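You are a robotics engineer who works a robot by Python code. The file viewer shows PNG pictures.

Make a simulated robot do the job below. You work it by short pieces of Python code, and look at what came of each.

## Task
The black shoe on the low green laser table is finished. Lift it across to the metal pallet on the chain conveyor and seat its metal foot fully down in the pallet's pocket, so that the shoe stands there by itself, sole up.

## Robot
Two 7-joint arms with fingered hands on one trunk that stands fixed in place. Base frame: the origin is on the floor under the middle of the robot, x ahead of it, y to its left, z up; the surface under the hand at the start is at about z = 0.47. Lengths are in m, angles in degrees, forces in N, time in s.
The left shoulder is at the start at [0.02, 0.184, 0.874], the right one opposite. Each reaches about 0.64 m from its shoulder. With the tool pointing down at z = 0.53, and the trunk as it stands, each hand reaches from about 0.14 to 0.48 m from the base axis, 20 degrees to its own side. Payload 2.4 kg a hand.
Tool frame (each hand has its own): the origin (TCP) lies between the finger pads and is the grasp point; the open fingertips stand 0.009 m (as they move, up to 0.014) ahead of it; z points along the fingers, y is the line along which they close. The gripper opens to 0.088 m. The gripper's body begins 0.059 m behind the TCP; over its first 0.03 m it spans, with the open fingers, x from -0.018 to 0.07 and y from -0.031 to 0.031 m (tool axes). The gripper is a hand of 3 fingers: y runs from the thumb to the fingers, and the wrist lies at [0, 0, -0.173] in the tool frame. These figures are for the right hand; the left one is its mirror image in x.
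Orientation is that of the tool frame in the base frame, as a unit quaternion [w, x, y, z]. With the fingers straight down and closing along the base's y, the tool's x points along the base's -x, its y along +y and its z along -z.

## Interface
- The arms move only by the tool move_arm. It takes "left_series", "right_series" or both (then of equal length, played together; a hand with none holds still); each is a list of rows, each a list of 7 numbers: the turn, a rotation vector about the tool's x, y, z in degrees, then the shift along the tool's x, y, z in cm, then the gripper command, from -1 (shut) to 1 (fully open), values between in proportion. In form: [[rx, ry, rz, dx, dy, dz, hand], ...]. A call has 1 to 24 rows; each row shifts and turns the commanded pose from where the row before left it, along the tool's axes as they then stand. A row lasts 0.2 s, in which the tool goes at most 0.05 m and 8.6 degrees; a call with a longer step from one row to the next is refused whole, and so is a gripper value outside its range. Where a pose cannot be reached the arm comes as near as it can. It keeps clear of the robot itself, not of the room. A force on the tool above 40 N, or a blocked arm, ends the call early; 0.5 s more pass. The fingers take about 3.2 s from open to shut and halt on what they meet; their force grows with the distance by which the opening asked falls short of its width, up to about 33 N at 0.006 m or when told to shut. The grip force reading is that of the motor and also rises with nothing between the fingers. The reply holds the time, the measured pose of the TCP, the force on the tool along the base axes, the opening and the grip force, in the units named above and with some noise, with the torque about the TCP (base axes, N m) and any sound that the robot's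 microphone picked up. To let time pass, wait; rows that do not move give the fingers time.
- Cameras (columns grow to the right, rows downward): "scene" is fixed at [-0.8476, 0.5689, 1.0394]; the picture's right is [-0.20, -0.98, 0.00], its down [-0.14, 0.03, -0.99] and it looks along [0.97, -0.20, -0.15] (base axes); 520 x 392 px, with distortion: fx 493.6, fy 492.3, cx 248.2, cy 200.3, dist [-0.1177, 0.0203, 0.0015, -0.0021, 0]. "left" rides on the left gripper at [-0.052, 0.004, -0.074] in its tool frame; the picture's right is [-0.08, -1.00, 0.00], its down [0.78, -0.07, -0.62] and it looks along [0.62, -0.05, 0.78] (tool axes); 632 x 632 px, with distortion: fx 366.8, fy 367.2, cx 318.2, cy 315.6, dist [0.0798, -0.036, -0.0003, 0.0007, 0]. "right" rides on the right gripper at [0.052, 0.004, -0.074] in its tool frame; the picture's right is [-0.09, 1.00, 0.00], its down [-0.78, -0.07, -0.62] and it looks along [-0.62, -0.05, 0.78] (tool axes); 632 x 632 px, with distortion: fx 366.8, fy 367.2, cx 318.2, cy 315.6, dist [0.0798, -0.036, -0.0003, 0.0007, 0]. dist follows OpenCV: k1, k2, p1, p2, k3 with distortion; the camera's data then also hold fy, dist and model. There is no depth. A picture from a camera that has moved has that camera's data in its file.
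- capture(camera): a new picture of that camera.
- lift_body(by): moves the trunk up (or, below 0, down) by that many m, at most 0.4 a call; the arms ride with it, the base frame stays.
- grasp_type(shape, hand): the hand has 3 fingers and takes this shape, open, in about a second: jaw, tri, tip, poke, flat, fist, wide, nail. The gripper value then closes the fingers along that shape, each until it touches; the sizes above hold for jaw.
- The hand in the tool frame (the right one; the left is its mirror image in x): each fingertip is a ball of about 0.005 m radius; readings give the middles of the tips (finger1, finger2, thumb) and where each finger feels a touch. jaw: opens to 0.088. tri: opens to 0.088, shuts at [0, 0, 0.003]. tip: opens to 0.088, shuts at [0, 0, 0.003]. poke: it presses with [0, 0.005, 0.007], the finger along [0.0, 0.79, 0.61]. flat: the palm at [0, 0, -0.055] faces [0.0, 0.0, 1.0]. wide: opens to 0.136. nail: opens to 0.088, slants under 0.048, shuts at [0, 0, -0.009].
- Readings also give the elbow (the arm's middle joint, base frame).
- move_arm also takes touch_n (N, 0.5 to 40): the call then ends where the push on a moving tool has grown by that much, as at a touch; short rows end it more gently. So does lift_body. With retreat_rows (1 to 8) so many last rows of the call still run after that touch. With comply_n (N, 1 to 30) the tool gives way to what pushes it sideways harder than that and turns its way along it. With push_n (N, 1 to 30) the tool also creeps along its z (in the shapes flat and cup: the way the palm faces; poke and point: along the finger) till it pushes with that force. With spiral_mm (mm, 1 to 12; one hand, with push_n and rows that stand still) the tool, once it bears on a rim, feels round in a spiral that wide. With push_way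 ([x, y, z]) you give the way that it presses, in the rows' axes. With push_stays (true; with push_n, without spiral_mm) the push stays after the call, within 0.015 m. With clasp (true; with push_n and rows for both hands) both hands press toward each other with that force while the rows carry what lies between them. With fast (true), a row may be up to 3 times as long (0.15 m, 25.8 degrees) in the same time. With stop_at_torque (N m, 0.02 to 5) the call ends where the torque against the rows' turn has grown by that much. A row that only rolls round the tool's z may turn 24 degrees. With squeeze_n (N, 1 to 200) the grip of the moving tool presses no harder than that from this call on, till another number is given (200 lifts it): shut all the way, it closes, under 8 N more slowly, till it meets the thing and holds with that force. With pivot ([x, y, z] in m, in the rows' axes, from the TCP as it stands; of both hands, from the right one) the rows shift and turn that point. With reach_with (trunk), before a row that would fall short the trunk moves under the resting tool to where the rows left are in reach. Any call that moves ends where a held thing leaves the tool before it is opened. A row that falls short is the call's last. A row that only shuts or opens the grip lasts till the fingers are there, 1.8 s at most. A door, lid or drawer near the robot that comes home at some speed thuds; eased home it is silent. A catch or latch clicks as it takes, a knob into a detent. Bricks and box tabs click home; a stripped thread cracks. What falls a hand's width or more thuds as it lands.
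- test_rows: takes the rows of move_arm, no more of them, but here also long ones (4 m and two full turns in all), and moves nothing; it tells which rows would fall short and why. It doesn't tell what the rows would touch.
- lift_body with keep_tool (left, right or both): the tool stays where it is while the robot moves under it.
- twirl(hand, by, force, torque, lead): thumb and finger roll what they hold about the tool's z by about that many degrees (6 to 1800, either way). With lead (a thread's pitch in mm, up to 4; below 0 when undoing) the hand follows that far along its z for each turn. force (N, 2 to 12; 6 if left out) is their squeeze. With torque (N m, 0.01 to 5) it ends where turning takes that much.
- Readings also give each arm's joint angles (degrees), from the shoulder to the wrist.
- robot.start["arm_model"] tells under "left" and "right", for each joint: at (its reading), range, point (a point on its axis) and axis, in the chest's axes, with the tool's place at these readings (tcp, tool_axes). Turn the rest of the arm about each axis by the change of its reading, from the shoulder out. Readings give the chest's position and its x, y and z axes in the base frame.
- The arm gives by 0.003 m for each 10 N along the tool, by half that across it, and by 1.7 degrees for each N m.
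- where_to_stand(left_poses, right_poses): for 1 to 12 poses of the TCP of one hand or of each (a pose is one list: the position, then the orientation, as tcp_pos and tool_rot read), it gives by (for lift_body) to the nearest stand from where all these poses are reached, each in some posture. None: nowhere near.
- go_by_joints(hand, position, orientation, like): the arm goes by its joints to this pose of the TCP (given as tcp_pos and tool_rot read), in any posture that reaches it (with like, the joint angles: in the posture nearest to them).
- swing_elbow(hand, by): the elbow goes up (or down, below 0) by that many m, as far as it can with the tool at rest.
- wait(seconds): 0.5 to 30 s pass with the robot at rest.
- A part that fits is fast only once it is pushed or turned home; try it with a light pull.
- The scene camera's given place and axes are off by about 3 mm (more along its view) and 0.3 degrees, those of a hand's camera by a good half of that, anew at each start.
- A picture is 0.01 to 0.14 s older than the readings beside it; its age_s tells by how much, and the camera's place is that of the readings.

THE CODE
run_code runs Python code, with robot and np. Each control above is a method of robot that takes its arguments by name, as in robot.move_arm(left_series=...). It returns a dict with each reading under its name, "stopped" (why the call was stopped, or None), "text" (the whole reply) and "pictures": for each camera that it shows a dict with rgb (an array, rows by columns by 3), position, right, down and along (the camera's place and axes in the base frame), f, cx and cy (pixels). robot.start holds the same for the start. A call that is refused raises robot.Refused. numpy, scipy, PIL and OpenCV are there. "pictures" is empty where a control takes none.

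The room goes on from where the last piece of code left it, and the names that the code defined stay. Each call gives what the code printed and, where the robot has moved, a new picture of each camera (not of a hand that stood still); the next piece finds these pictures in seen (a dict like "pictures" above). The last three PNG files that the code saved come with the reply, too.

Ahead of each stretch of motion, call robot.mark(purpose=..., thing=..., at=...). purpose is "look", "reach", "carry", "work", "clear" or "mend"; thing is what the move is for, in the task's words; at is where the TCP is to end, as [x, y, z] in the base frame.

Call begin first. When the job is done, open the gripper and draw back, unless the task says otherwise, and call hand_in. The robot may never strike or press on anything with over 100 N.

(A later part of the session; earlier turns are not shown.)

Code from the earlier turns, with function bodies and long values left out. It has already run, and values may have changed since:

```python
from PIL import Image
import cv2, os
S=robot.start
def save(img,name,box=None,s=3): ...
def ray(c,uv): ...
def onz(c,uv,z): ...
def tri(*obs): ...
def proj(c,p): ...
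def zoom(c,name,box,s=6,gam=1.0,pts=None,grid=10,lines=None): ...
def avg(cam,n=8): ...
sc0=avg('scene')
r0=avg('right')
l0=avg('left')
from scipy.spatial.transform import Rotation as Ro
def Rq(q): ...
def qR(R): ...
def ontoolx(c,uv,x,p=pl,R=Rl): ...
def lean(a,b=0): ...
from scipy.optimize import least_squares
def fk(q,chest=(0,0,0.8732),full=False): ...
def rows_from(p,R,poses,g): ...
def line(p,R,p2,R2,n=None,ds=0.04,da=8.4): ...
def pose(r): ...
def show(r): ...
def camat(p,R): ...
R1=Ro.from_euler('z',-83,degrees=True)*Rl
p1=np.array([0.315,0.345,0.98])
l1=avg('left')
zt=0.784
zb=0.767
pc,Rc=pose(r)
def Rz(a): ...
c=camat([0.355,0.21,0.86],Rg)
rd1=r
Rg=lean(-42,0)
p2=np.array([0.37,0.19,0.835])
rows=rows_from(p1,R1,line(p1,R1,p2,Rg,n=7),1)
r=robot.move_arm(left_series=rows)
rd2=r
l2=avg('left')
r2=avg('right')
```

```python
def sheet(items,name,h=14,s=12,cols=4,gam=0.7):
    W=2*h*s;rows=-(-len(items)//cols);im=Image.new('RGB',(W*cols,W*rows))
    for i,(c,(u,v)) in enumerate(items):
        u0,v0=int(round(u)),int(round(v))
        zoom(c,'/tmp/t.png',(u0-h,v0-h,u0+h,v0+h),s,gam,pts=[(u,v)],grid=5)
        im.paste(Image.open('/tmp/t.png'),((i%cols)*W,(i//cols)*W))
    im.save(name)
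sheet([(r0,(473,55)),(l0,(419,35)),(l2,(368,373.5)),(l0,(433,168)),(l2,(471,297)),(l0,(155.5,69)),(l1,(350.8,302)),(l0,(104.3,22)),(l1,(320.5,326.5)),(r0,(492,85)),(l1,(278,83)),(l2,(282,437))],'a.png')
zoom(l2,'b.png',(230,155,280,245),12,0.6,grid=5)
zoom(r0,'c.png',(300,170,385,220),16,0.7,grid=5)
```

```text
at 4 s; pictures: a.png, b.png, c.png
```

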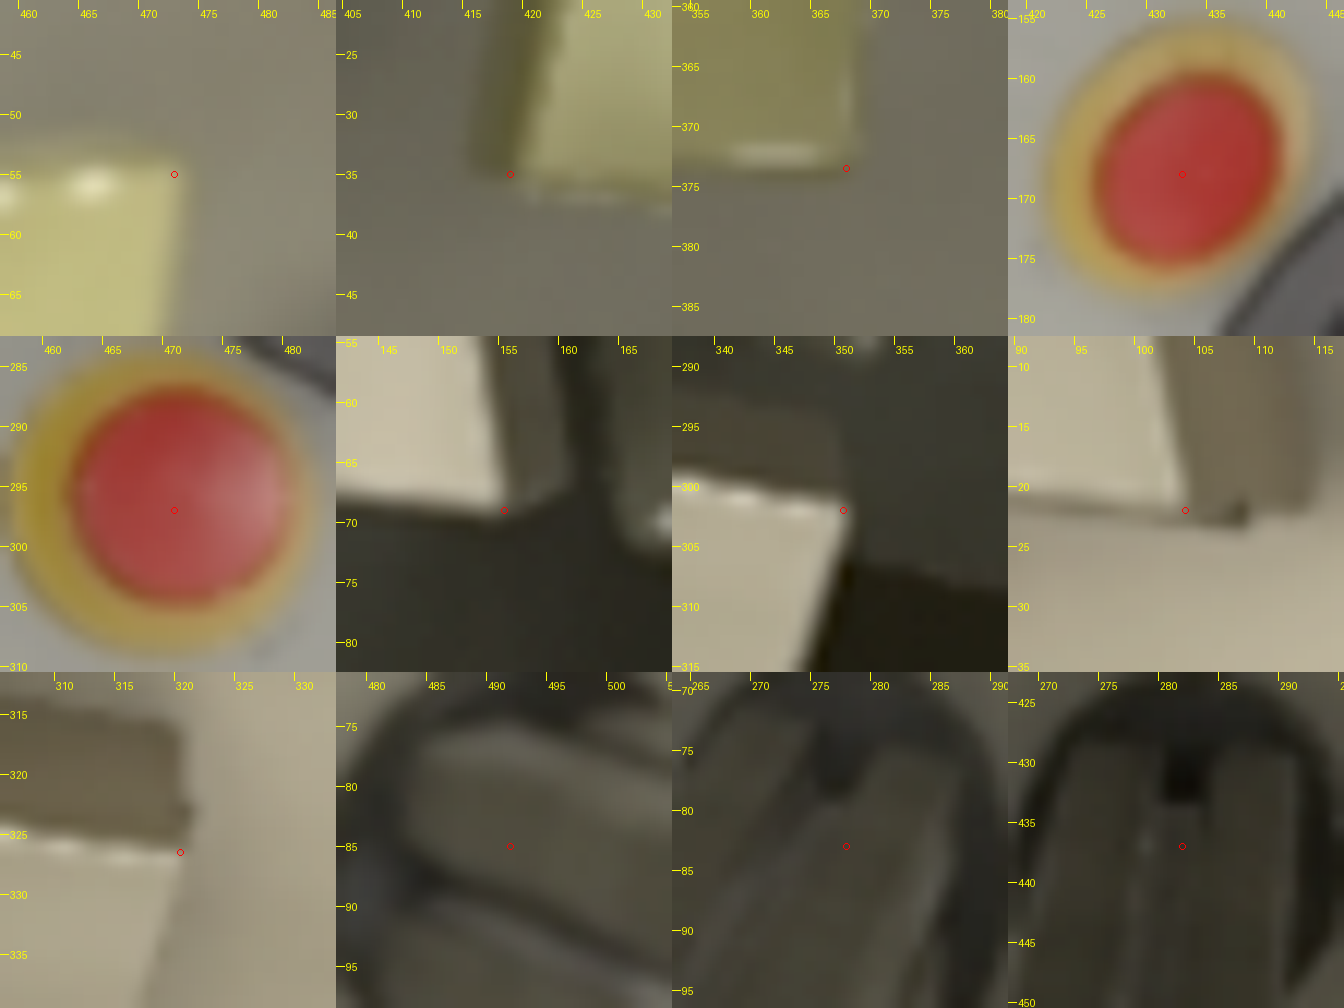

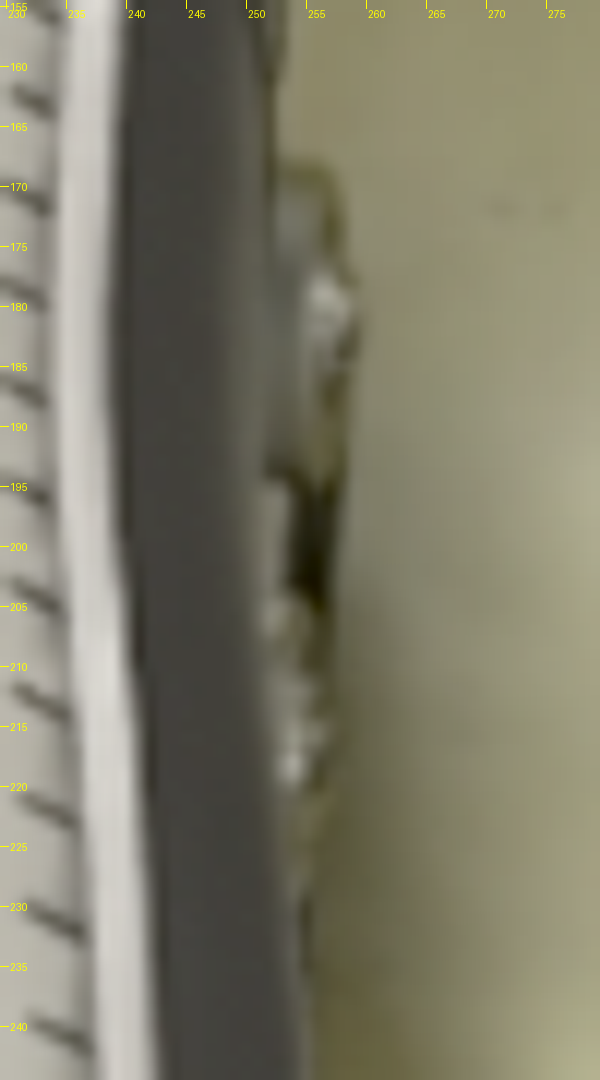

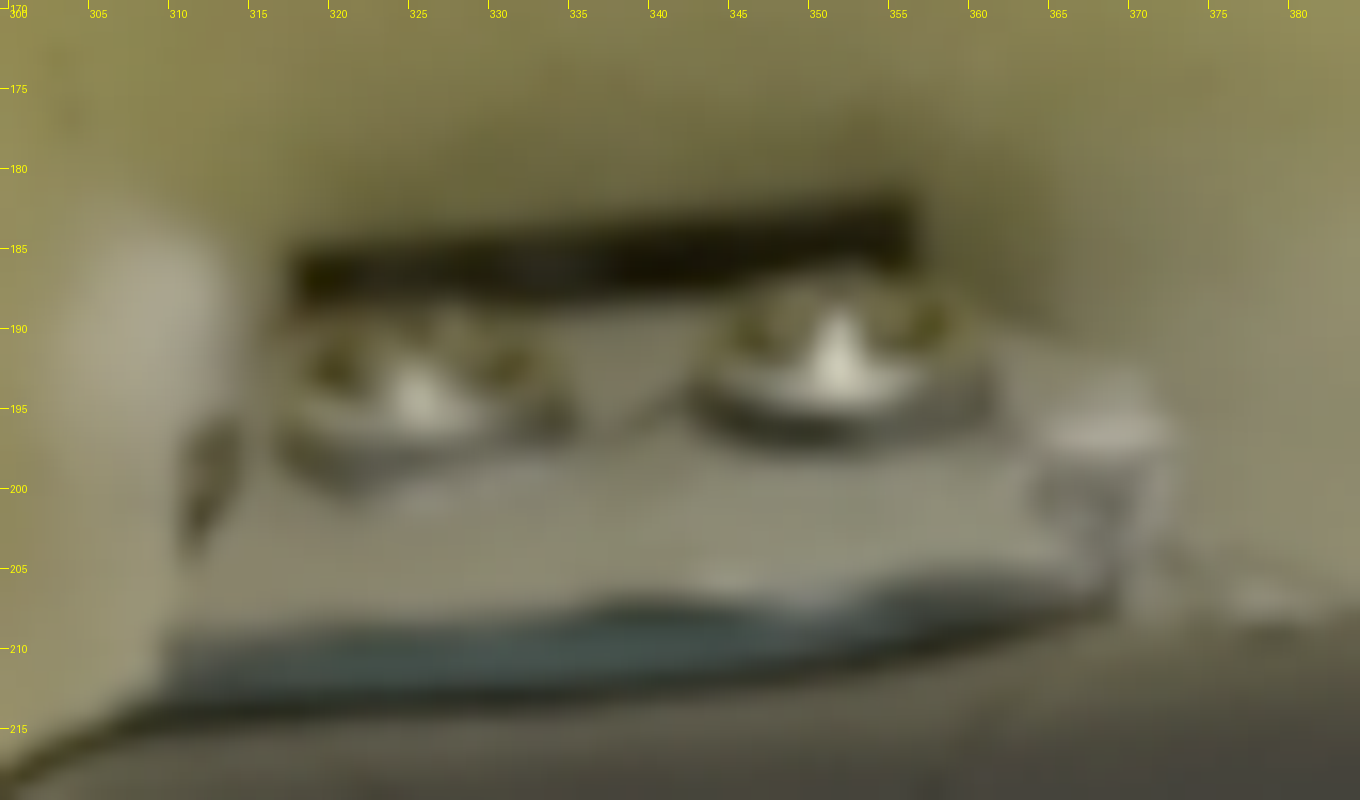

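```python
def rect(c,z,xr,yr,res=0.0005):
    xs=np.arange(xr[1],xr[0],-res);ys=np.arange(yr[1],yr[0],-res)
    X,Y=np.meshgrid(xs,ys,indexing='ij')
    p=np.stack([X,Y,np.full_like(X,z)],-1)-c['position']
    zc=p@c['along'];x=(p@c['right'])/zc;y=(p@c['down'])/zc;k1,k2,p1_,p2_,k3=c['dist'];r2_=x*x+y*y
    k=1+k1*r2_+k2*r2_**2
    u=c['f']*(x*k+2*p1_*x*y+p2_*(r2_+2*x*x))+c['cx'];v=c['fy']*(y*k+p1_*(r2_+2*y*y)+2*p2_*x*y)+c['cy']
    u[(zc<0)|(r2_>2)]=-10
    return cv2.remap(c['rgb'],u.astype(np.float32),v.astype(np.float32),cv2.INTER_CUBIC)
def hp(im,s=12,g=8):
    a=im.astype(np.float32).mean(2);b=cv2.GaussianBlur(a,(0,0),s);return np.clip(128+g*128*(a-b)/(b+5),0,255).astype(np.uint8)
A=rect(r0,0.47,(0.26,0.62),(-0.2,0.27));B=rect(l2,0.47,(0.26,0.62),(-0.2,0.27))
Image.fromarray(np.vstack([hp(A),hp(B,g=5)])).save('a.png')
A=rect(r0,0.667,(0.39,0.52),(-0.04,0.28),0.00025);B=rect(l2,0.667,(0.39,0.52),(-0.04,0.28),0.00025)
Image.fromarray(np.vstack([A,B])).save('b.png')
```

```text
at 4 s; pictures: a.png, b.png
```

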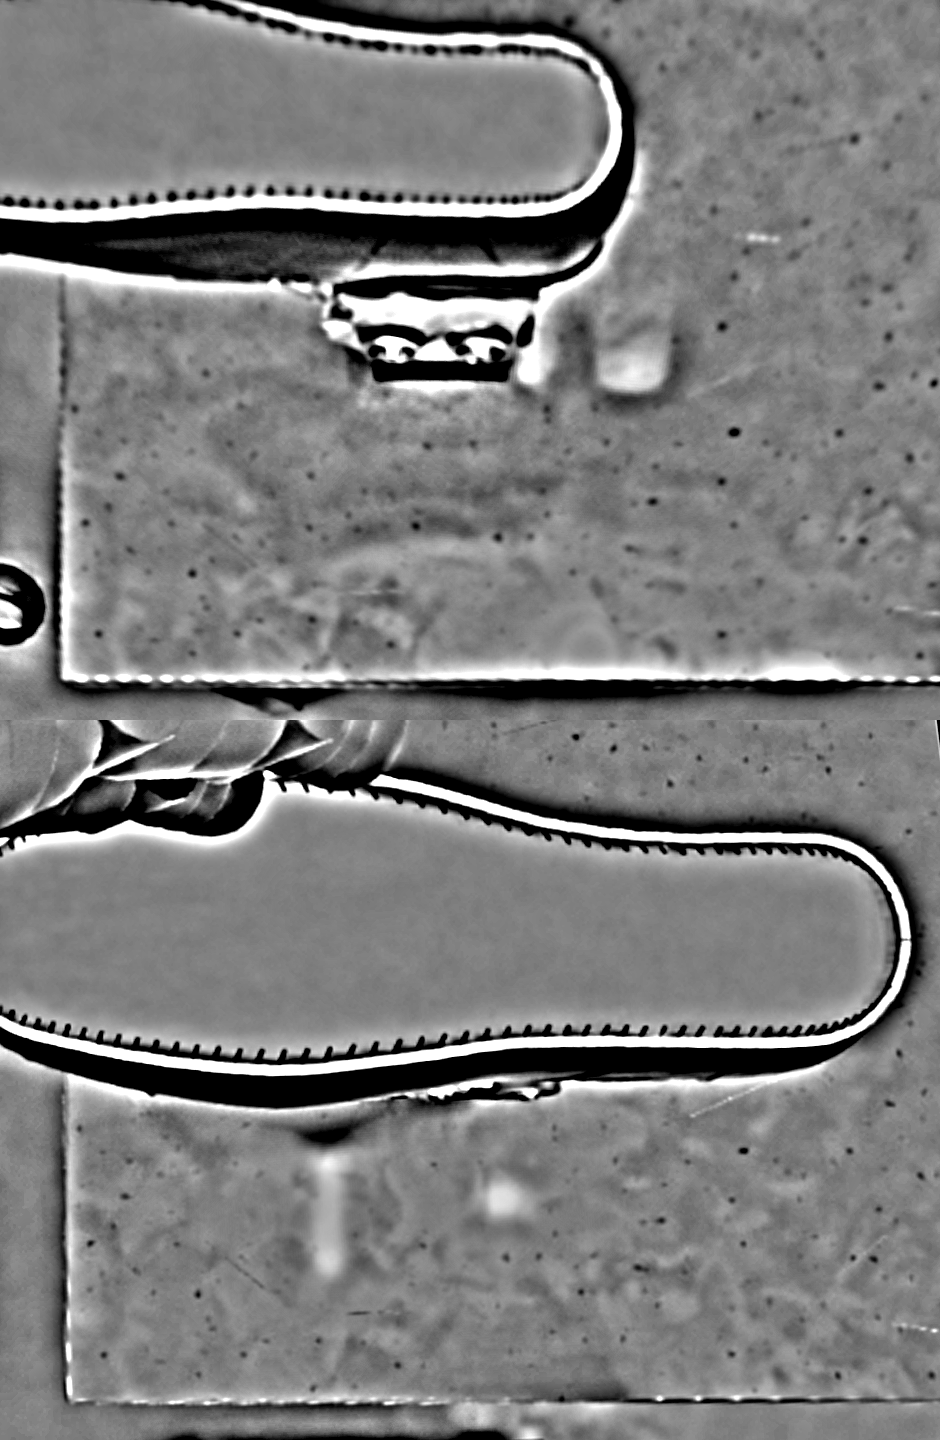

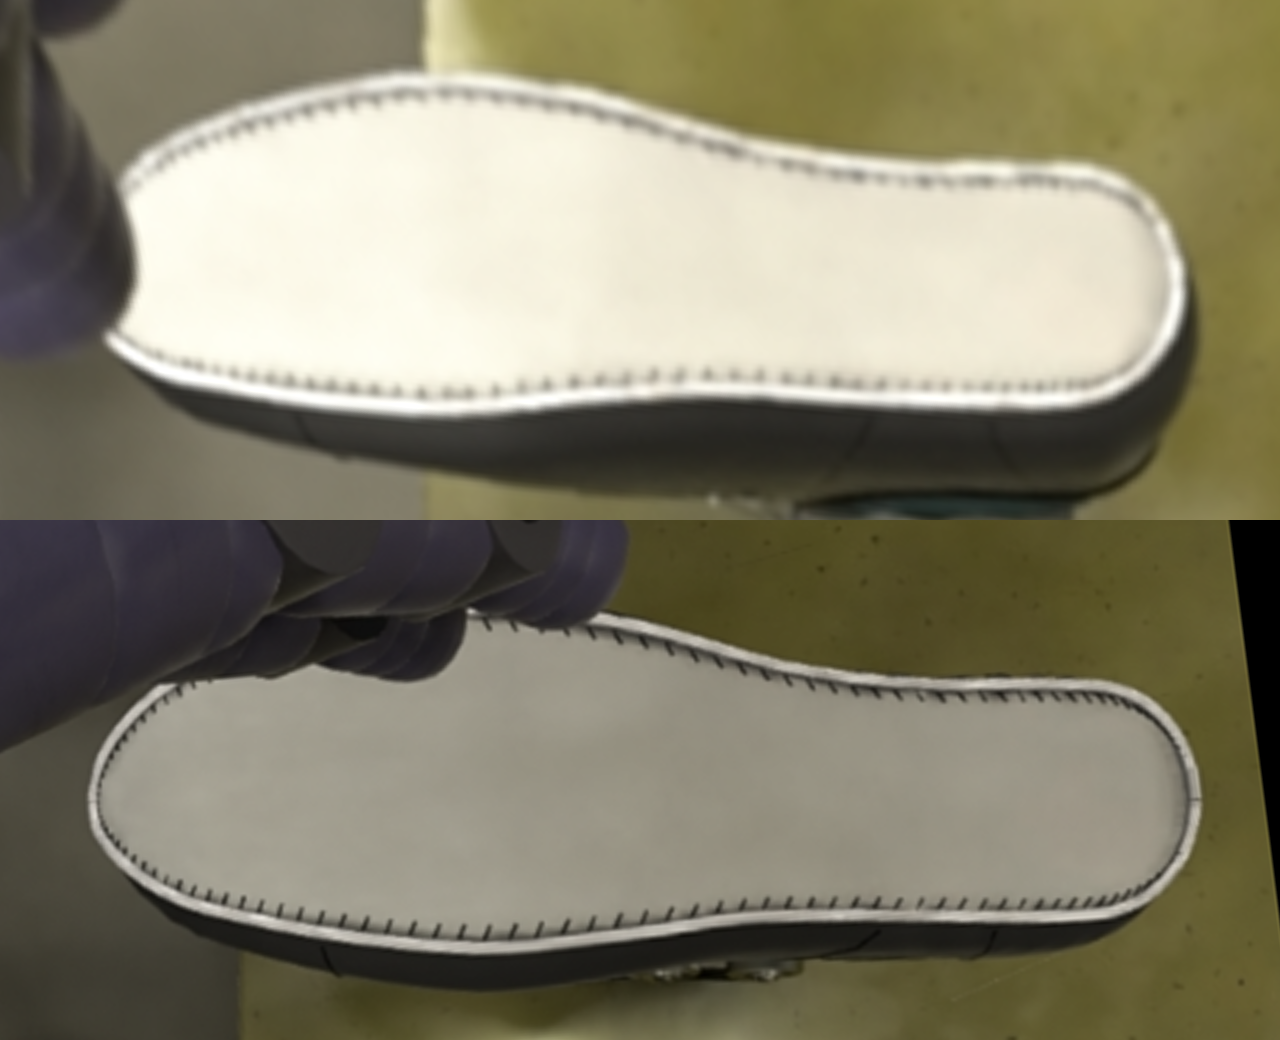

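```python
views=dict(l0=l0,l1=l1,l2=l2,r0=r0,sc0=sc0)
def bp(im,s1,s2):
    a=im.astype(np.float32).mean(2);b=cv2.GaussianBlur(a,(0,0),s2);return (cv2.GaussianBlur(a,(0,0),s1)-b)/(b+5)
def match(n1,n2,z,xr,yr,res,h,sr,s1,s2,thr=0.7,mx=0.06,step=None):
    A=rect(views[n1],z,xr,yr,res);B=rect(views[n2],z,xr,yr,res);a=bp(A,s1,s2);b=bp(B,s1,s2);out=[]
    for i in range(h+sr,a.shape[0]-h-sr,step or h):
        for j in range(h+sr,a.shape[1]-h-sr,step or h):
            t=a[i-h:i+h+1,j-h:j+h+1];w=b[i-h-sr:i+h+sr+1,j-h-sr:j+h+sr+1]
            if abs(t).max()>mx or abs(b[i-h:i+h+1,j-h:j+h+1]).max()>mx or A[i,j].max()<30 or B[i,j].max()<30: continue
            m=cv2.matchTemplate(w,t,cv2.TM_CCOEFF_NORMED);k=np.unravel_index(m.argmax(),m.shape)
            if m[k]<thr or min(k)==0 or max(k)==2*sr: continue
            di=k[0]-sr+0.5*(m[k[0]-1,k[1]]-m[k[0]+1,k[1]])/(m[k[0]-1,k[1]]-2*m[k]+m[k[0]+1,k[1]])
            dj=k[1]-sr+0.5*(m[k[0],k[1]-1]-m[k[0],k[1]+1])/(m[k[0],k[1]-1]-2*m[k]+m[k[0],k[1]+1])
            pa=np.array([xr[1]-i*res,yr[1]-j*res,z]);pb=pa-[di*res,dj*res,0]
            out.append(([(n1,tuple(proj(views[n1],pa)[0])),(n2,tuple(proj(views[n2],pb)[0]))],pa,pb-pa,m[k]))
    return out
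T=match('r0','l2',0.47,(0.27,0.72),(-0.22,0.25),0.001,22,9,1.2,5,0.75,0.12,36)
print('table',len(T))
for o in T: print(o[1],o[2],round(o[3],2))
F=[]
for a,b in [('l0','l1'),('l0','l2'),('l1','l2'),('r0','l1'),('r0','l2'),('r0','l0')]:
    f=match(a,b,0,(-0.6,1.2),(-0.6,0.8),0.003,20,8,1.5,8,0.8,0.05,25);print(a,b,len(f))
    for o in f[:8]: print('  ',o[1],o[2],round(o[3],2))
    F+=f
```

```text
table 16
[0.689 0.039 0.47 ] [ 0.0027 -0.0027  0.    ] 0.81
[ 0.689 -0.069  0.47 ] [ 0.003  -0.0036  0.    ] 0.8
[ 0.689 -0.105  0.47 ] [ 0.0032 -0.004   0.    ] 0.82
[ 0.689 -0.141  0.47 ] [ 0.0035 -0.0041  0.    ] 0.81
[ 0.653 -0.105  0.47 ] [ 0.0027 -0.0042  0.    ] 0.85
[ 0.653 -0.141  0.47 ] [ 0.003  -0.0041  0.    ] 0.88
[ 0.617 -0.105  0.47 ] [ 0.0026 -0.004   0.    ] 0.85
[ 0.617 -0.141  0.47 ] [ 0.0029 -0.004   0.    ] 0.81
[0.401 0.219 0.47 ] [ 0.0001 -0.0024  0.    ] 0.78
[ 0.401 -0.177  0.47 ] [ 0.001  -0.0055  0.    ] 0.9
[0.365 0.219 0.47 ] [-0.     -0.0022  0.    ] 0.95
[ 0.365 -0.141  0.47 ] [ 0.0008 -0.0054  0.    ] 0.86
[ 0.365 -0.177  0.47 ] [ 0.0007 -0.0054  0.    ] 0.91
[0.329 0.183 0.47 ] [-0.0005 -0.0027  0.    ] 0.79
[ 0.329 -0.141  0.47 ] [ 0.0005 -0.0053  0.    ] 0.76
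[ 0.329 -0.177  0.47 ] [ 0.0006 -0.0054  0.    ] 0.82
l0 l1 3
   [0.066 0.341 0.   ] [ 0.0001 -0.0017  0.    ] 0.85
   [-0.009  0.341  0.   ] [-0.0017 -0.0005  0.    ] 0.91
   [-0.084  0.341  0.   ] [-0.0006 -0.0007  0.    ] 0.92
l0 l2 0
l1 l2 0
r0 l1 0
r0 l2 0
r0 l0 0
at 4 s; pictures: none, as the robot has not moved
```

```python
feats=[]
def add(obs,z=None,sig=0.5,name=''): feats.append(dict(obs=obs,z=z,sig=sig,name=name))
for o in T: add(o[0],'table',0.3)
for o in F: add(o[0],0.0,0.6)
add([('r0',(473.7,54.4)),('l0',(419.3,36)),('l2',(368.4,373.4))],'table',0.7,'tablecorner')
add([('l0',(433.3,167.6)),('l2',(471.3,296))],None,0.4,'estop')
add([('l0',(155.7,69.3)),('l1',(351.3,301.7)),('sc0',(185.5,248.7))],None,0.5,'plate')
add([('l0',(104.3,22.2)),('l1',(320.9,326.5)),('sc0',(175.3,238.7))],None,0.5,'block')
add([('l0',(114.8,22.3)),('l1',(320.6,315.7)),('sc0',(175.3,245.8))],None,0.6,'blockb')
for a,b in [((189,338.5),(157.6,228)),((285.8,343.6),(162.6,236.2)),((189.3,394.7),(123.4,229)),((273,403.6),(121.4,238))]: add([('l1',a),('sc0',b)],None,0.4,'hole')
add([('sc0',(326.7,325)),('r0',(356.8,181.4))],'table',0.6,'footT')
add([('sc0',(347.8,323.3)),('r0',(317.6,185.2))],'table',0.6,'footH')
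add([('sc0',(331.8,309.6)),('r0',(352,191)),('l2',(255,216))],None,1,'boltT')
add([('sc0',(344.8,308.6)),('r0',(325.7,193)),('l2',(257.5,180))],None,1,'boltH')
def corr(n,x):
    c=dict(views[n]);k={'l':0,'r':1,'s':2}[n[0]];M=np.stack([c['right'],c['down'],c['along']],1)
    c['position']=c['position']+M@x[6*k:6*k+3]*1e-3
    M=M@Ro.from_rotvec(x[6*k+3:6*k+6],degrees=True).as_matrix()
    c['right'],c['down'],c['along']=M.T;return c
def BA():
    P0=[tri(*[(views[n],uv) for n,uv in f['obs']])[0] for f in feats]
    def res(x):
        cs={n:corr(n,x) for n in views};out=list(x[:18]/np.array(([1.5]*3+[.17]*3)*2+[3,3,6,.3,.3,.3]))
        for i,f in enumerate(feats):
            p=x[19+3*i:22+3*i]
            for n,uv in f['obs']: out+=list((proj(cs[n],p)[0]-uv)/f['sig'])
            if f['z'] is not None: out.append((p[2]-(x[18] if f['z']=='table' else f['z']))/0.0002)
        return np.array(out)
    s=least_squares(res,np.r_[np.zeros(18),0.47,np.ravel(P0)],x_scale='jac',loss='soft_l1')
    cov=np.linalg.inv(s.jac.T@s.jac);sd=np.sqrt(np.diag(cov))
    print('cost',s.cost,len(s.fun)-len(s.x));print(s.x[:18].reshape(3,6),s.x[18]);print(sd[:18].reshape(3,6))
    for i,f in enumerate(feats):
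        if f['name']: print(f['name'],s.x[19+3*i:22+3*i],sd[19+3*i:22+3*i])
    return s.x
X=BA();C={n:corr(n,X) for n in views}
```

```text
cost 5.528762408975346 65
[[-0.3449  1.6369  1.6293  0.0429 -0.0659  0.1236]
 [-0.2672  1.0281 -0.3589 -0.0843 -0.0016 -0.038 ]
 [-0.4446 -0.4649  0.8063  0.1377 -0.289   0.0445]] 0.4740818150249327
[[0.7026 0.9803 1.1035 0.0646 0.0738 0.0828]
 [1.3185 1.2669 1.0692 0.1011 0.1298 0.0859]
 [2.7931 2.7453 4.4325 0.1394 0.143  0.2042]]
tablecorner [0.2813 0.2375 0.4741] [0.0006 0.0008 0.003 ]
estop [0.0619 0.1048 0.2719] [0.0022 0.0015 0.0063]
plate [0.2508 0.4945 0.7685] [0.0005 0.0011 0.002 ]
block [0.2763 0.5166 0.7868] [0.0005 0.0012 0.002 ]
blockb [0.2761 0.5168 0.7699] [0.0006 0.0013 0.0021]
hole [0.3984 0.5548 0.7895] [0.0011 0.0017 0.0021]
hole [0.3059 0.5445 0.7876] [0.0007 0.0015 0.0019]
hole [0.3984 0.6395 0.7898] [0.0012 0.0021 0.0021]
hole [0.3061 0.64   0.7875] [0.0008 0.002  0.0019]
footT [0.4309 0.0817 0.4741] [0.0012 0.0015 0.003 ]
footH [0.4312 0.0172 0.4741] [0.0012 0.0018 0.003 ]
boltT [0.4259 0.0697 0.525 ] [0.0014 0.0017 0.004 ]
boltH [0.4258 0.0298 0.5246] [0.0014 0.0019 0.0039]
at 4 s; pictures: none, as the robot has not moved
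```

```python
def onx(c,uv,x):
    o,d=ray(c,uv); return o+d*(x-o[0])/d[0]
zb=0.7695;zt=0.7872
for n,uv,z in [('farblk in near',(222,319.3),zt+.002),('farblk in far',(216.5,414.5),zt+.002),('nearblk in near',(269.6,318.7),zt),('nearblk in far',(253.3,419),zt),
   ('stop top l',(218.5,399.7),zb+.014),('stop top r',(255,403.8),zb+.014),('stop bot l',(221,391),zb),('stop bot r',(256.3,395),zb),('dark bot l',(227,305.5),zb),('dark top l',(224.5,311.3),zb+.009),('dark far l',(222.3,354.2),zb+.009),('dark far r',(262.5,359.5),zb+.009)]:
    print(n,onz(C['l1'],uv,z))
print('foot far corner',onz(C['sc0'],(323.2,320.3),0.474),proj(C['sc0'],[[0.431+w,0.0817,0.474] for w in (0,0.03,0.035,0.04)]))
# sole outlines
def contour(c,thr,seed):
    g=cv2.resize(c['rgb'].min(2),None,fx=4,fy=4,interpolation=cv2.INTER_CUBIC);m=(g>thr).astype(np.uint8)
    cs,_=cv2.findContours(m,cv2.RETR_EXTERNAL,cv2.CHAIN_APPROX_NONE)
    for k in cs:
        if cv2.pointPolygonTest(k,(seed[0]*4,seed[1]*4),False)>0: return (k[:,0]+.5)/4-.5
cl=contour(l2,95,(190,200));cr=contour(r0,150,(400,250))
def outline(c,ct,z): return np.array([onz(c,uv,z) for uv in ct[::4]])
for y in np.arange(0,0.2,0.02):
    s=''
    for side in (0,1):
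        v=[]
        for z in (0.66,0.69):
            xs=[]
            for c,ct in ((C['l2'],cl),(C['r0'],cr)):
                o=outline(c,ct,z);o=o[(o[:,0]>0.445)==side];o=o[abs(o[:,1]-y)<0.003];xs.append(o[:,0].mean())
            v.append(xs)
        v=np.array(v);d=v[:,0]-v[:,1];t=d[0]/(d[0]-d[1]);s+=' x %.4f z %.4f |'%(v[0,0]+t*(v[1,0]-v[0,0]),0.66+0.03*t)
    print(round(y,2),s)
g=sc0['rgb'].mean(2)
for u in range(290,360,5):
    col=cv2.resize(g[244:268,u:u+1].astype(np.float32),(1,240),interpolation=cv2.INTER_LINEAR)[:,0];k=np.where(col>90)[0]
    v0,v1=244+(k[0])/10-.5,244+(k[-1]+1)/10-.5
    print(u,'near',onx(C['sc0'],(u,v1),0.419),'top mid',onx(C['sc0'],(u,v0),0.45),'far',onx(C['sc0'],(u,v0),0.48))
```

```text
farblk in near [0.3687 0.5245 0.7892]
farblk in far [0.368  0.6705 0.7892]
nearblk in near [0.3256 0.5164 0.7872]
nearblk in far [0.3253 0.6737 0.7872]
stop top l [0.3679 0.6504 0.7835]
stop top r [0.3263 0.6498 0.7835]
stop bot l [0.3679 0.6521 0.7695]
stop bot r [0.3265 0.6513 0.7695]
dark bot l [0.368  0.5231 0.7695]
dark top l [0.3686 0.5233 0.7785]
dark far l [0.368  0.5813 0.7785]
dark far r [0.326  0.5808 0.7785]
foot far corner [0.4699 0.0787 0.474 ] [[326.771  325.3433]
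 [323.2605 321.4744]
 [322.6884 320.8438]
 [322.12   320.2173]]
0.0  x 0.4260 z 0.6624 | x 0.4895 z 0.6500 |
0.02  x 0.4205 z 0.6658 | x 0.4664 z 0.6901 |
0.04  x 0.4193 z 0.6685 | x 0.4689 z 0.6871 |
0.06  x 0.4194 z 0.6697 | x 0.4673 z 0.6910 |
0.08  x 0.4186 z 0.6740 | x 0.4621 z 0.7044 |
0.1  x 0.4170 z 0.6795 | x 0.4365 z 0.7564 |
0.12  x 0.4136 z 0.6841 | x 0.4211 z 0.7950 |
0.14  x 0.4109 z 0.6856 | x 0.4739 z 0.7082 |
0.16  x 0.4090 z 0.6862 | x 0.5149 z 0.6226 |
0.18  x 0.4099 z 0.6854 | x 0.4466 z 0.7459 |
290 near [0.419  0.1994 0.6823] top mid [0.45   0.1906 0.6973] far [0.48   0.1819 0.6894]
295 near [0.419  0.1851 0.6834] top mid [0.45   0.176  0.6989] far [0.48   0.1669 0.691 ]
300 near [0.419  0.1707 0.6832] top mid [0.45   0.1613 0.6978] far [0.48   0.1519 0.6899]
305 near [0.419  0.1563 0.6832] top mid [0.45   0.1466 0.6967] far [0.48   0.1368 0.6888]
310 near [0.419  0.1418 0.6841] top mid [0.45   0.1317 0.6947] far [0.48   0.1216 0.6867]
315 near [0.419  0.1272 0.6835] top mid [0.45   0.1167 0.6919] far [0.48   0.1063 0.6838]
320 near [0.419  0.1124 0.6815] top mid [0.45   0.1016 0.6866] far [0.48   0.0908 0.6784]
325 near [0.419  0.0976 0.6789] top mid [0.45   0.0864 0.6828] far [0.48   0.0752 0.6746]
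330 near [0.419  0.0827 0.6757] top mid [0.45   0.0711 0.6796] far [0.48   0.0596 0.6713]
335 near [0.419  0.0677 0.6728] top mid [0.45   0.0558 0.6778] far [0.48   0.0439 0.6694]
340 near [0.419  0.0526 0.671 ] top mid [0.45   0.0405 0.6784] far [0.48   0.0283 0.6701]
345 near [0.419  0.0375 0.671 ] top mid [0.45   0.0251 0.6808] far [0.48   0.0125 0.6725]
350 near [0.419  0.0223 0.6707] top mid [0.45   0.0096 0.6802] far [ 0.48   -0.0034  0.6719]
355 near [0.419  0.0071 0.6712] top mid [ 0.45   -0.0062  0.676 ] far [ 0.48   -0.0195  0.6676]
at 4 s; pictures: none, as the robot has not moved
```

```python
def stretch(c,lo,hi):
    return np.clip((c['rgb'].astype(float)-lo)/(hi-lo)*255,0,255).astype(np.uint8)
zoom(stretch(l2,5,70),'a.png',(225,60,275,180),9,1,grid=5)
zoom(stretch(r0,15,100),'b.png',(285,200,385,240),14,1,grid=5)
zoom(stretch(sc0,3,35),'c.png',(315,250,370,300),18,1,grid=5)
```

```text
at 4 s; pictures: a.png, b.png, c.png
```

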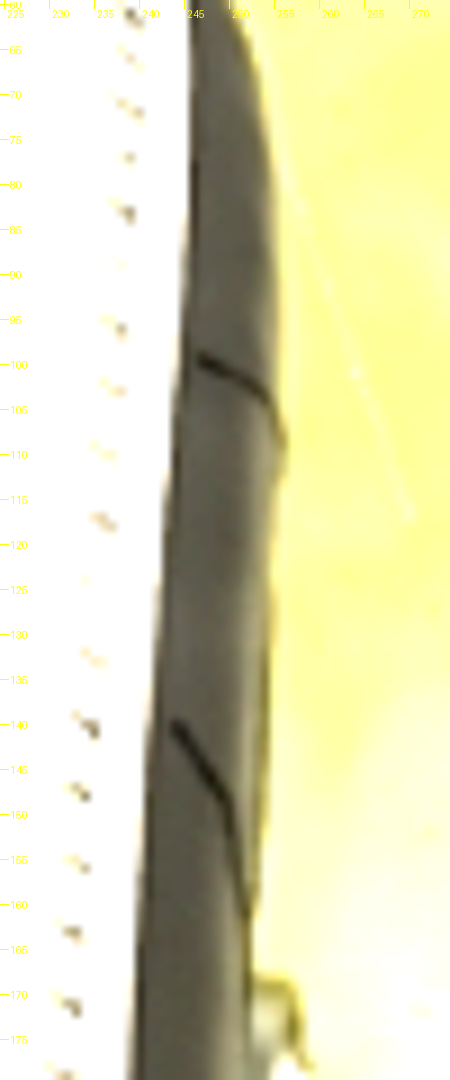

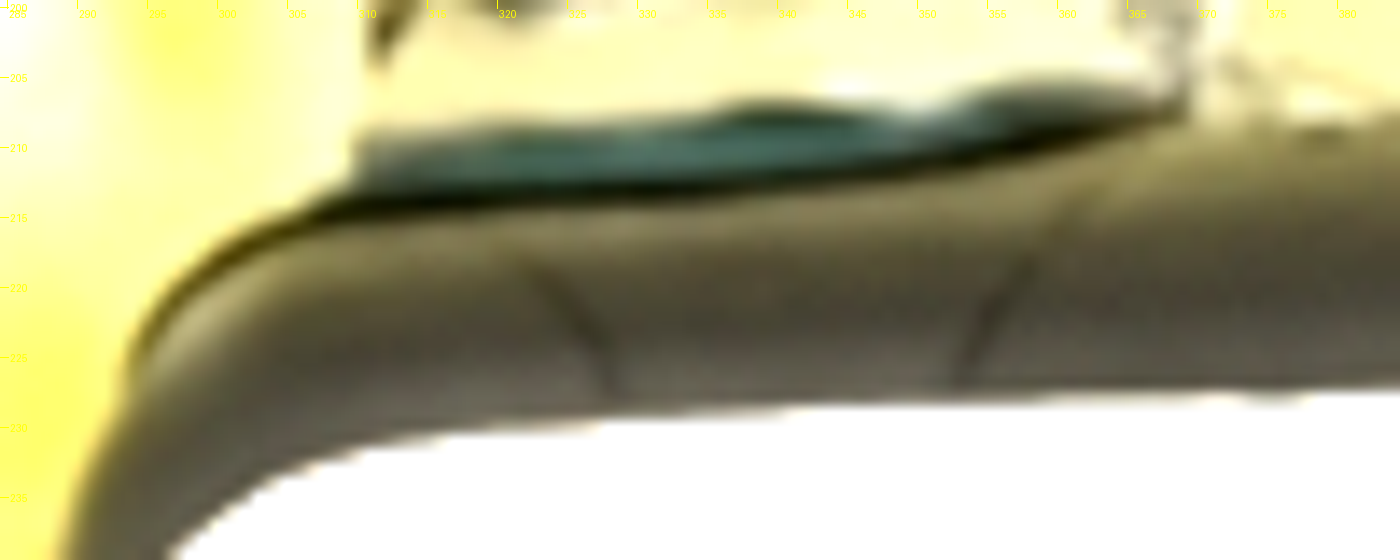

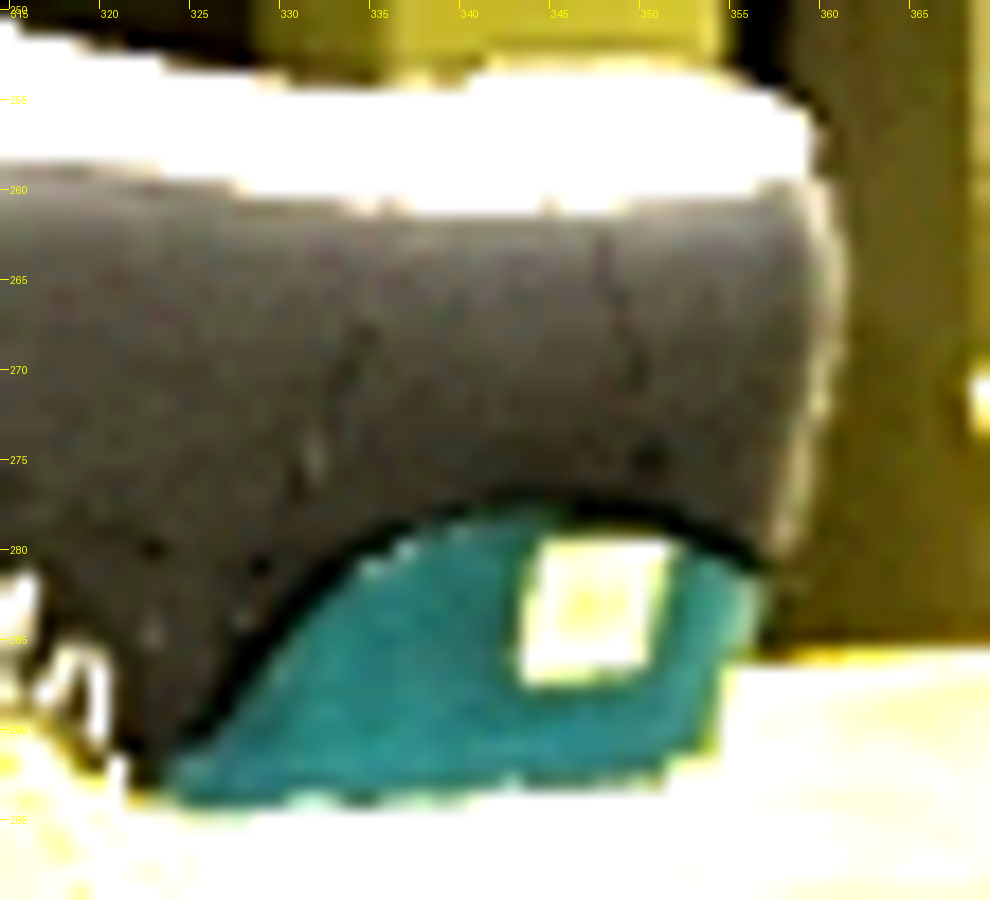

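```python
def poly(pts,n=60):
    pts=np.array(pts,float);t=np.linspace(0,len(pts)-1,n);return np.stack([np.interp(t,range(len(pts)),pts[:,k]) for k in range(pts.shape[1])],1)
for Ls,Rs in [([(246.5,99.2),(250,101),(254,103.5),(255.7,108)],[(329,230),(328.2,227),(327,223.5),(322.5,218.5),(320,216),(318,214)]),([(243.8,140),(247,144.5),(249.7,148.5),(251,155),(252,161)],[(352.5,229),(353.2,226),(355,222),(358,218),(362.5,213),(365,210)])]:
    for uv in Ls:
        best=min((tri((C['l2'],uv),(C['r0'],tuple(q))) for q in poly(Rs)),key=lambda t:t[1][0]);print(best[0],round(best[1][0],5))
    print()
```

```text
[0.4177 0.0321 0.6649] 2e-05
[0.4157 0.0313 0.6622] 5e-05
[0.4136 0.029  0.6561] 7e-05
[0.4139 0.0259 0.646 ] 7e-05

[0.4176 0.0619 0.6661] 4e-05
[0.4156 0.0634 0.6634] 1e-05
[0.4138 0.065  0.6612] 0.00011
[0.4134 0.0673 0.6565] 3e-05
[0.4132 0.0694 0.6519] 0.00011
at 4 s; pictures: none, as the robot has not moved
```

```python
Rg0=Rg
Rg=lean(-35,-3);print(Rg.as_matrix())
pg=np.array([0.4495,0.06,0.656])
robot.mark(purpose="reach",thing="black shoe",at=pg.tolist())
p3=np.array([0.4495,0.074,0.70])
pc,Rc=pose(rd2)
print(robot.test_rows(left_series=rows_from(pc,Rc,[(p3,Rg),(pg,Rg),([0.45,0.16,0.76],Rz(40)*Rg),([0.47,0.36,0.79],Rz(100)*Rg),([0.41,0.53,0.79],Rz(150)*Rg),([0.347,0.606,0.78],Rz(180)*Rg),([0.347,0.606,0.73],Rz(180)*Rg),([0.351,0.613,0.73],Rz(180)*Rg)],1))['text'])
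rows=rows_from(p2,Rg0,line(p2,Rg0,p3,Rg,n=7),1)
r=robot.move_arm(left_series=rows);show(r);rd3=r
l3=avg('left');r3=avg('right');views['l3']=l3;C['l3']=corr('l3',X)
A=rect(C['l3'],0.671,(0.39,0.52),(-0.04,0.2),0.00025);B=rect(C['l2'],0.671,(0.39,0.52),(-0.04,0.2),0.00025)
Image.fromarray(np.vstack([A,B])).save('b.png')
zoom(r3,'a.png',(260,130,560,330),4,0.8,grid=20)
```

```text
[[ 0.      0.9986 -0.0523]
 [ 0.8192 -0.03   -0.5728]
 [-0.5736 -0.0429 -0.818 ]]
every row is in reach
left fingertips at the last pose, as now bent (base frame): [[0.303, 0.624, 0.729], [0.303, 0.611, 0.719], [0.401, 0.615, 0.728]]
stopped: None
time_s: 6.3
left_tcp_pos: [0.4485, 0.0753, 0.7011]
left_tool_rot: [0.196, 0.681, 0.667, -0.232]
left_contact_force: [0.3, 0.1, -0.7]
left_torque: [0.0, -0.04, 0.01]
left_gripper_width: 0.0878
left_grip_force: 0.1
left_shape: jaw
left_fingertips: [[-0.008, 0.0485, 0.0034], [0.0081, 0.0489, 0.003], [-0.0004, -0.0499, 0.0023]]
left_joint angles: [109.9, 0.6, 4.7, 50.1, 33.6, -66.9, -15.5]
left_elbow: [0.2525, 0.1824, 0.9295]
left joints allow a turn about the tool's z of: [180.0, -190.0]
trunk travel left (down, up): [-0.087, 0.743]
chest position: [0.0009, -0.0004, 0.8724]
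at 6 s; pictures: scene, left, b.png, a.png
```

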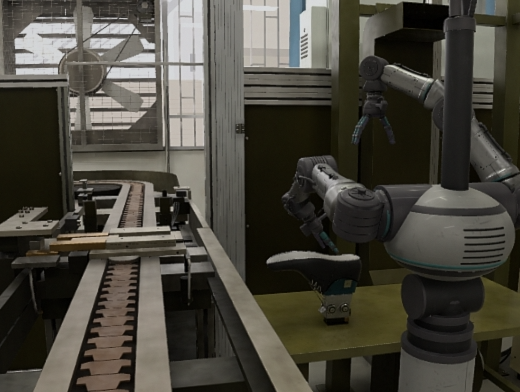

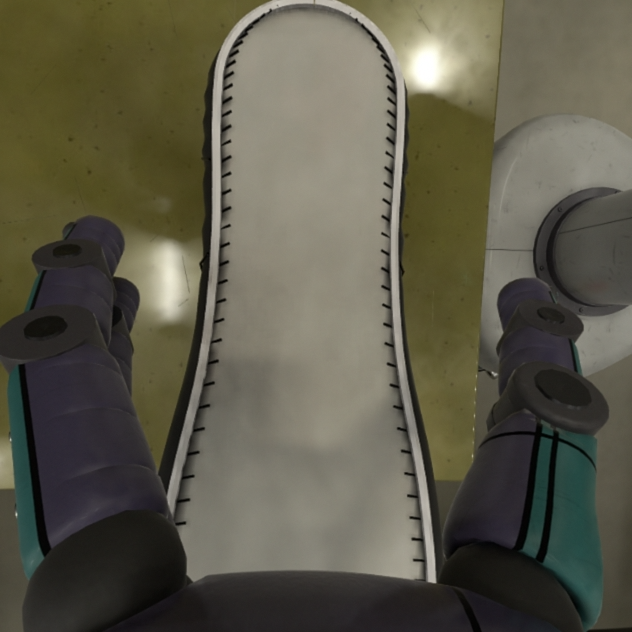

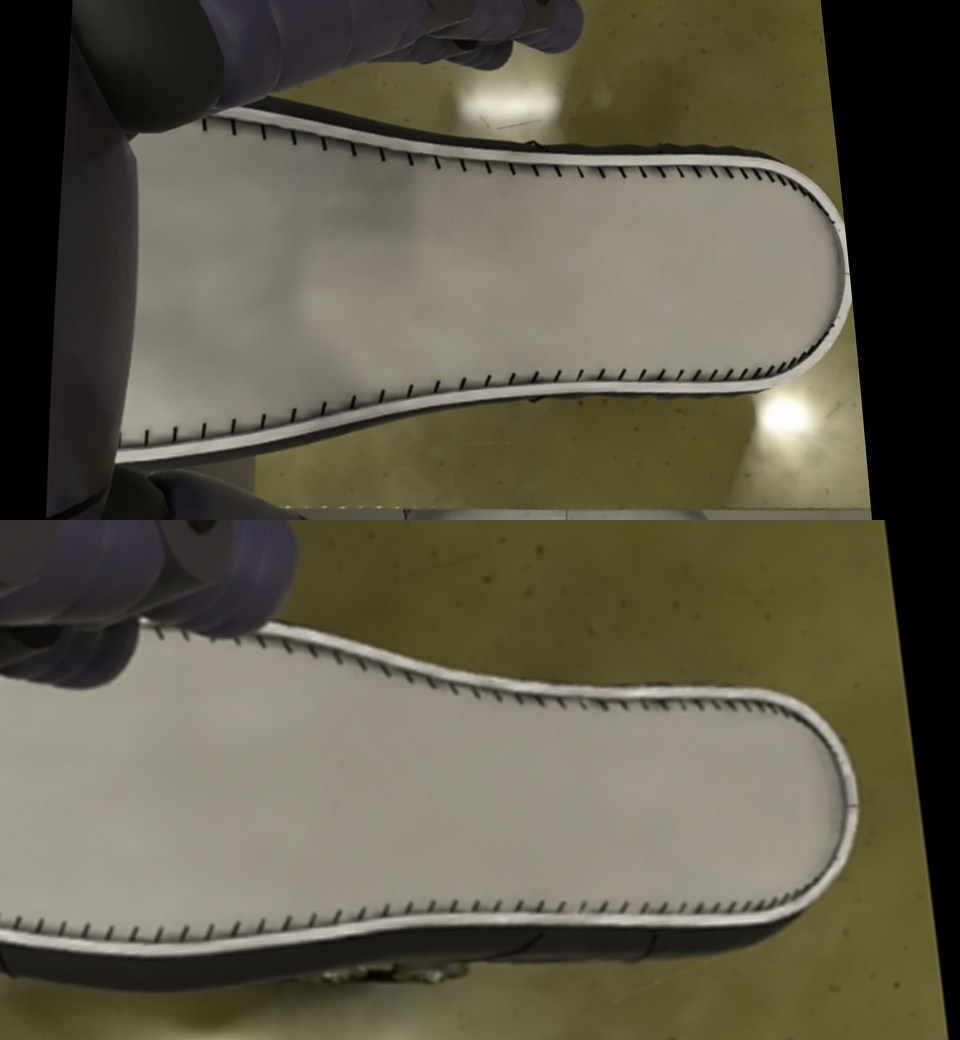

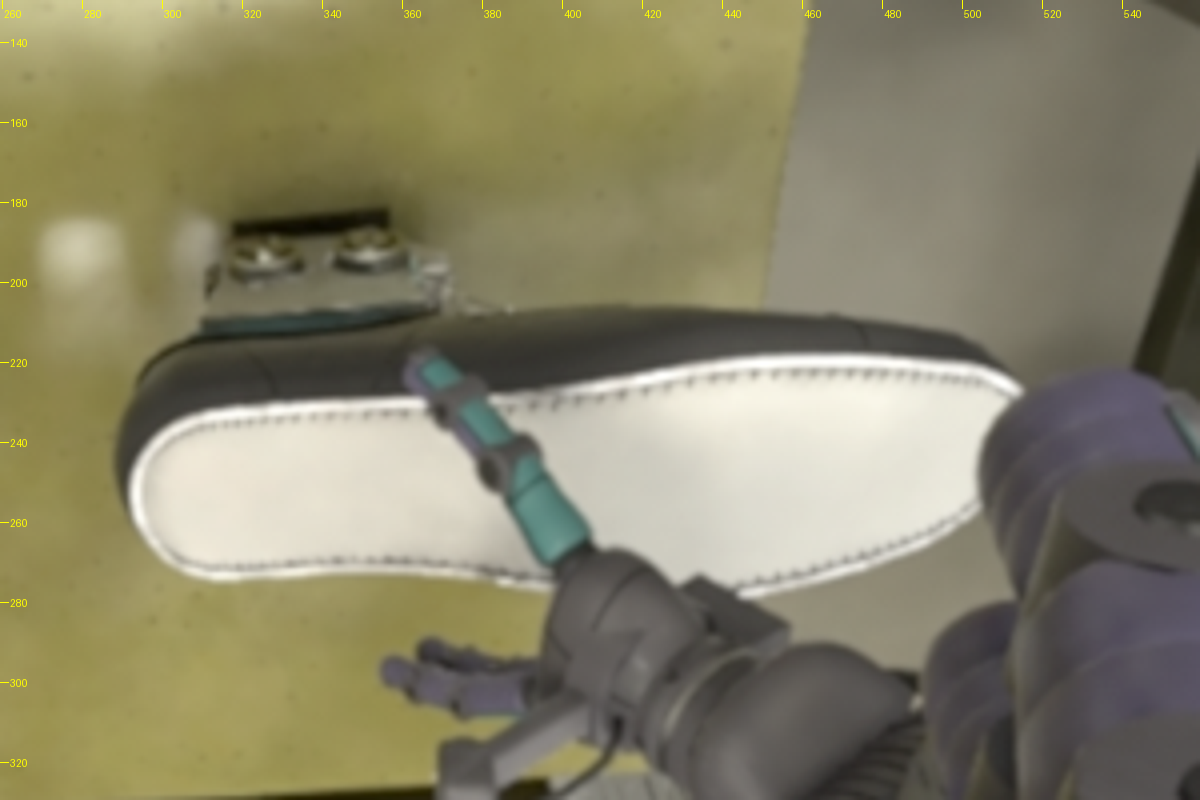

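```python
for c,rd in ((l0,S),(l1,rd1),(l2,rd2),(l3,rd3)):
    p,R=pose(rd);pf,Rf=fk(rd['left_joint angles'],np.array(rd['chest position']))
    print(R.inv().apply(c['position']-p),R.inv().apply(c['along']),R.inv().apply(c['right']),'fk-p',pf-p,'cam in fk',Rf.inv().apply(c['position']-pf), rd['pictures']['left']['position']-c['position'] if 'left' in rd['pictures'] else '')
print(r0['position'],r2['position'],r3['position'],r0['along'],r2['along'],r3['along'])
for i in range(3):
    q=robot.capture(camera='left');print(q['text'],q['pictures']['left']['position'])
T3=match('l3','l2',0.474,(0.27,0.72),(-0.18,0.25),0.001,22,9,1.0,5,0.75,0.15,30)+match('l3','r0',0.474,(0.27,0.72),(-0.18,0.25),0.001,22,9,1.2,5,0.75,0.15,30)
for o in T3: print(o[0][1][0],o[1],o[2],round(o[3],2))
zoom(l3,'a.png',(150,0,450,420),3,1,grid=20)
zoom(l2,'b.png',(130,10,270,200),6,1,grid=10)
```

```text
[-0.0515  0.0022 -0.0752] [ 0.6195 -0.0506  0.7833] [-0.0821 -0.9967  0.0007] fk-p [-0.001  -0.0007  0.001 ] cam in fk [-0.0525  0.003  -0.0741] [-0.  0.  0.]
[-0.053   0.0037 -0.0744] [ 0.62   -0.0527  0.7828] [-0.0845 -0.9964 -0.0002] fk-p [-0.0007 -0.0004  0.0006] cam in fk [-0.0527  0.0046 -0.0738] 
[-0.0534  0.0022 -0.0721] [ 0.6205 -0.0516  0.7826] [-0.0855 -0.9964  0.0021] fk-p [-0.0006 -0.0012 -0.0008] cam in fk [-0.053   0.0028 -0.0735] 
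[-0.0535  0.0058 -0.0731] [ 0.62   -0.0529  0.7828] [-0.0848 -0.9964 -0.0001] fk-p [ 0.0004 -0.0016 -0.0005] cam in fk [-0.0524  0.0053 -0.0744] 
[0.22   0.036  1.0823] [0.2202 0.0362 1.082 ] [0.2202 0.0362 1.082 ] [ 0.6195 -0.0516 -0.7833] [ 0.6194 -0.0517 -0.7833] [ 0.6195 -0.0517 -0.7833]
taken [0.4581 0.0735 0.7913]
taken [0.4581 0.0735 0.7913]
taken [0.4581 0.0735 0.7913]
l2 [ 0.629 -0.081  0.474] [-0.0027 -0.0004  0.    ] 0.84
l2 [ 0.599 -0.051  0.474] [-0.0029 -0.0005  0.    ] 0.85
l2 [ 0.599 -0.081  0.474] [-0.0028 -0.0004  0.    ] 0.81
r0 [ 0.599 -0.081  0.474] [-0.0057  0.0016  0.    ] 0.77
at 6 s; pictures: a.png, b.png
```

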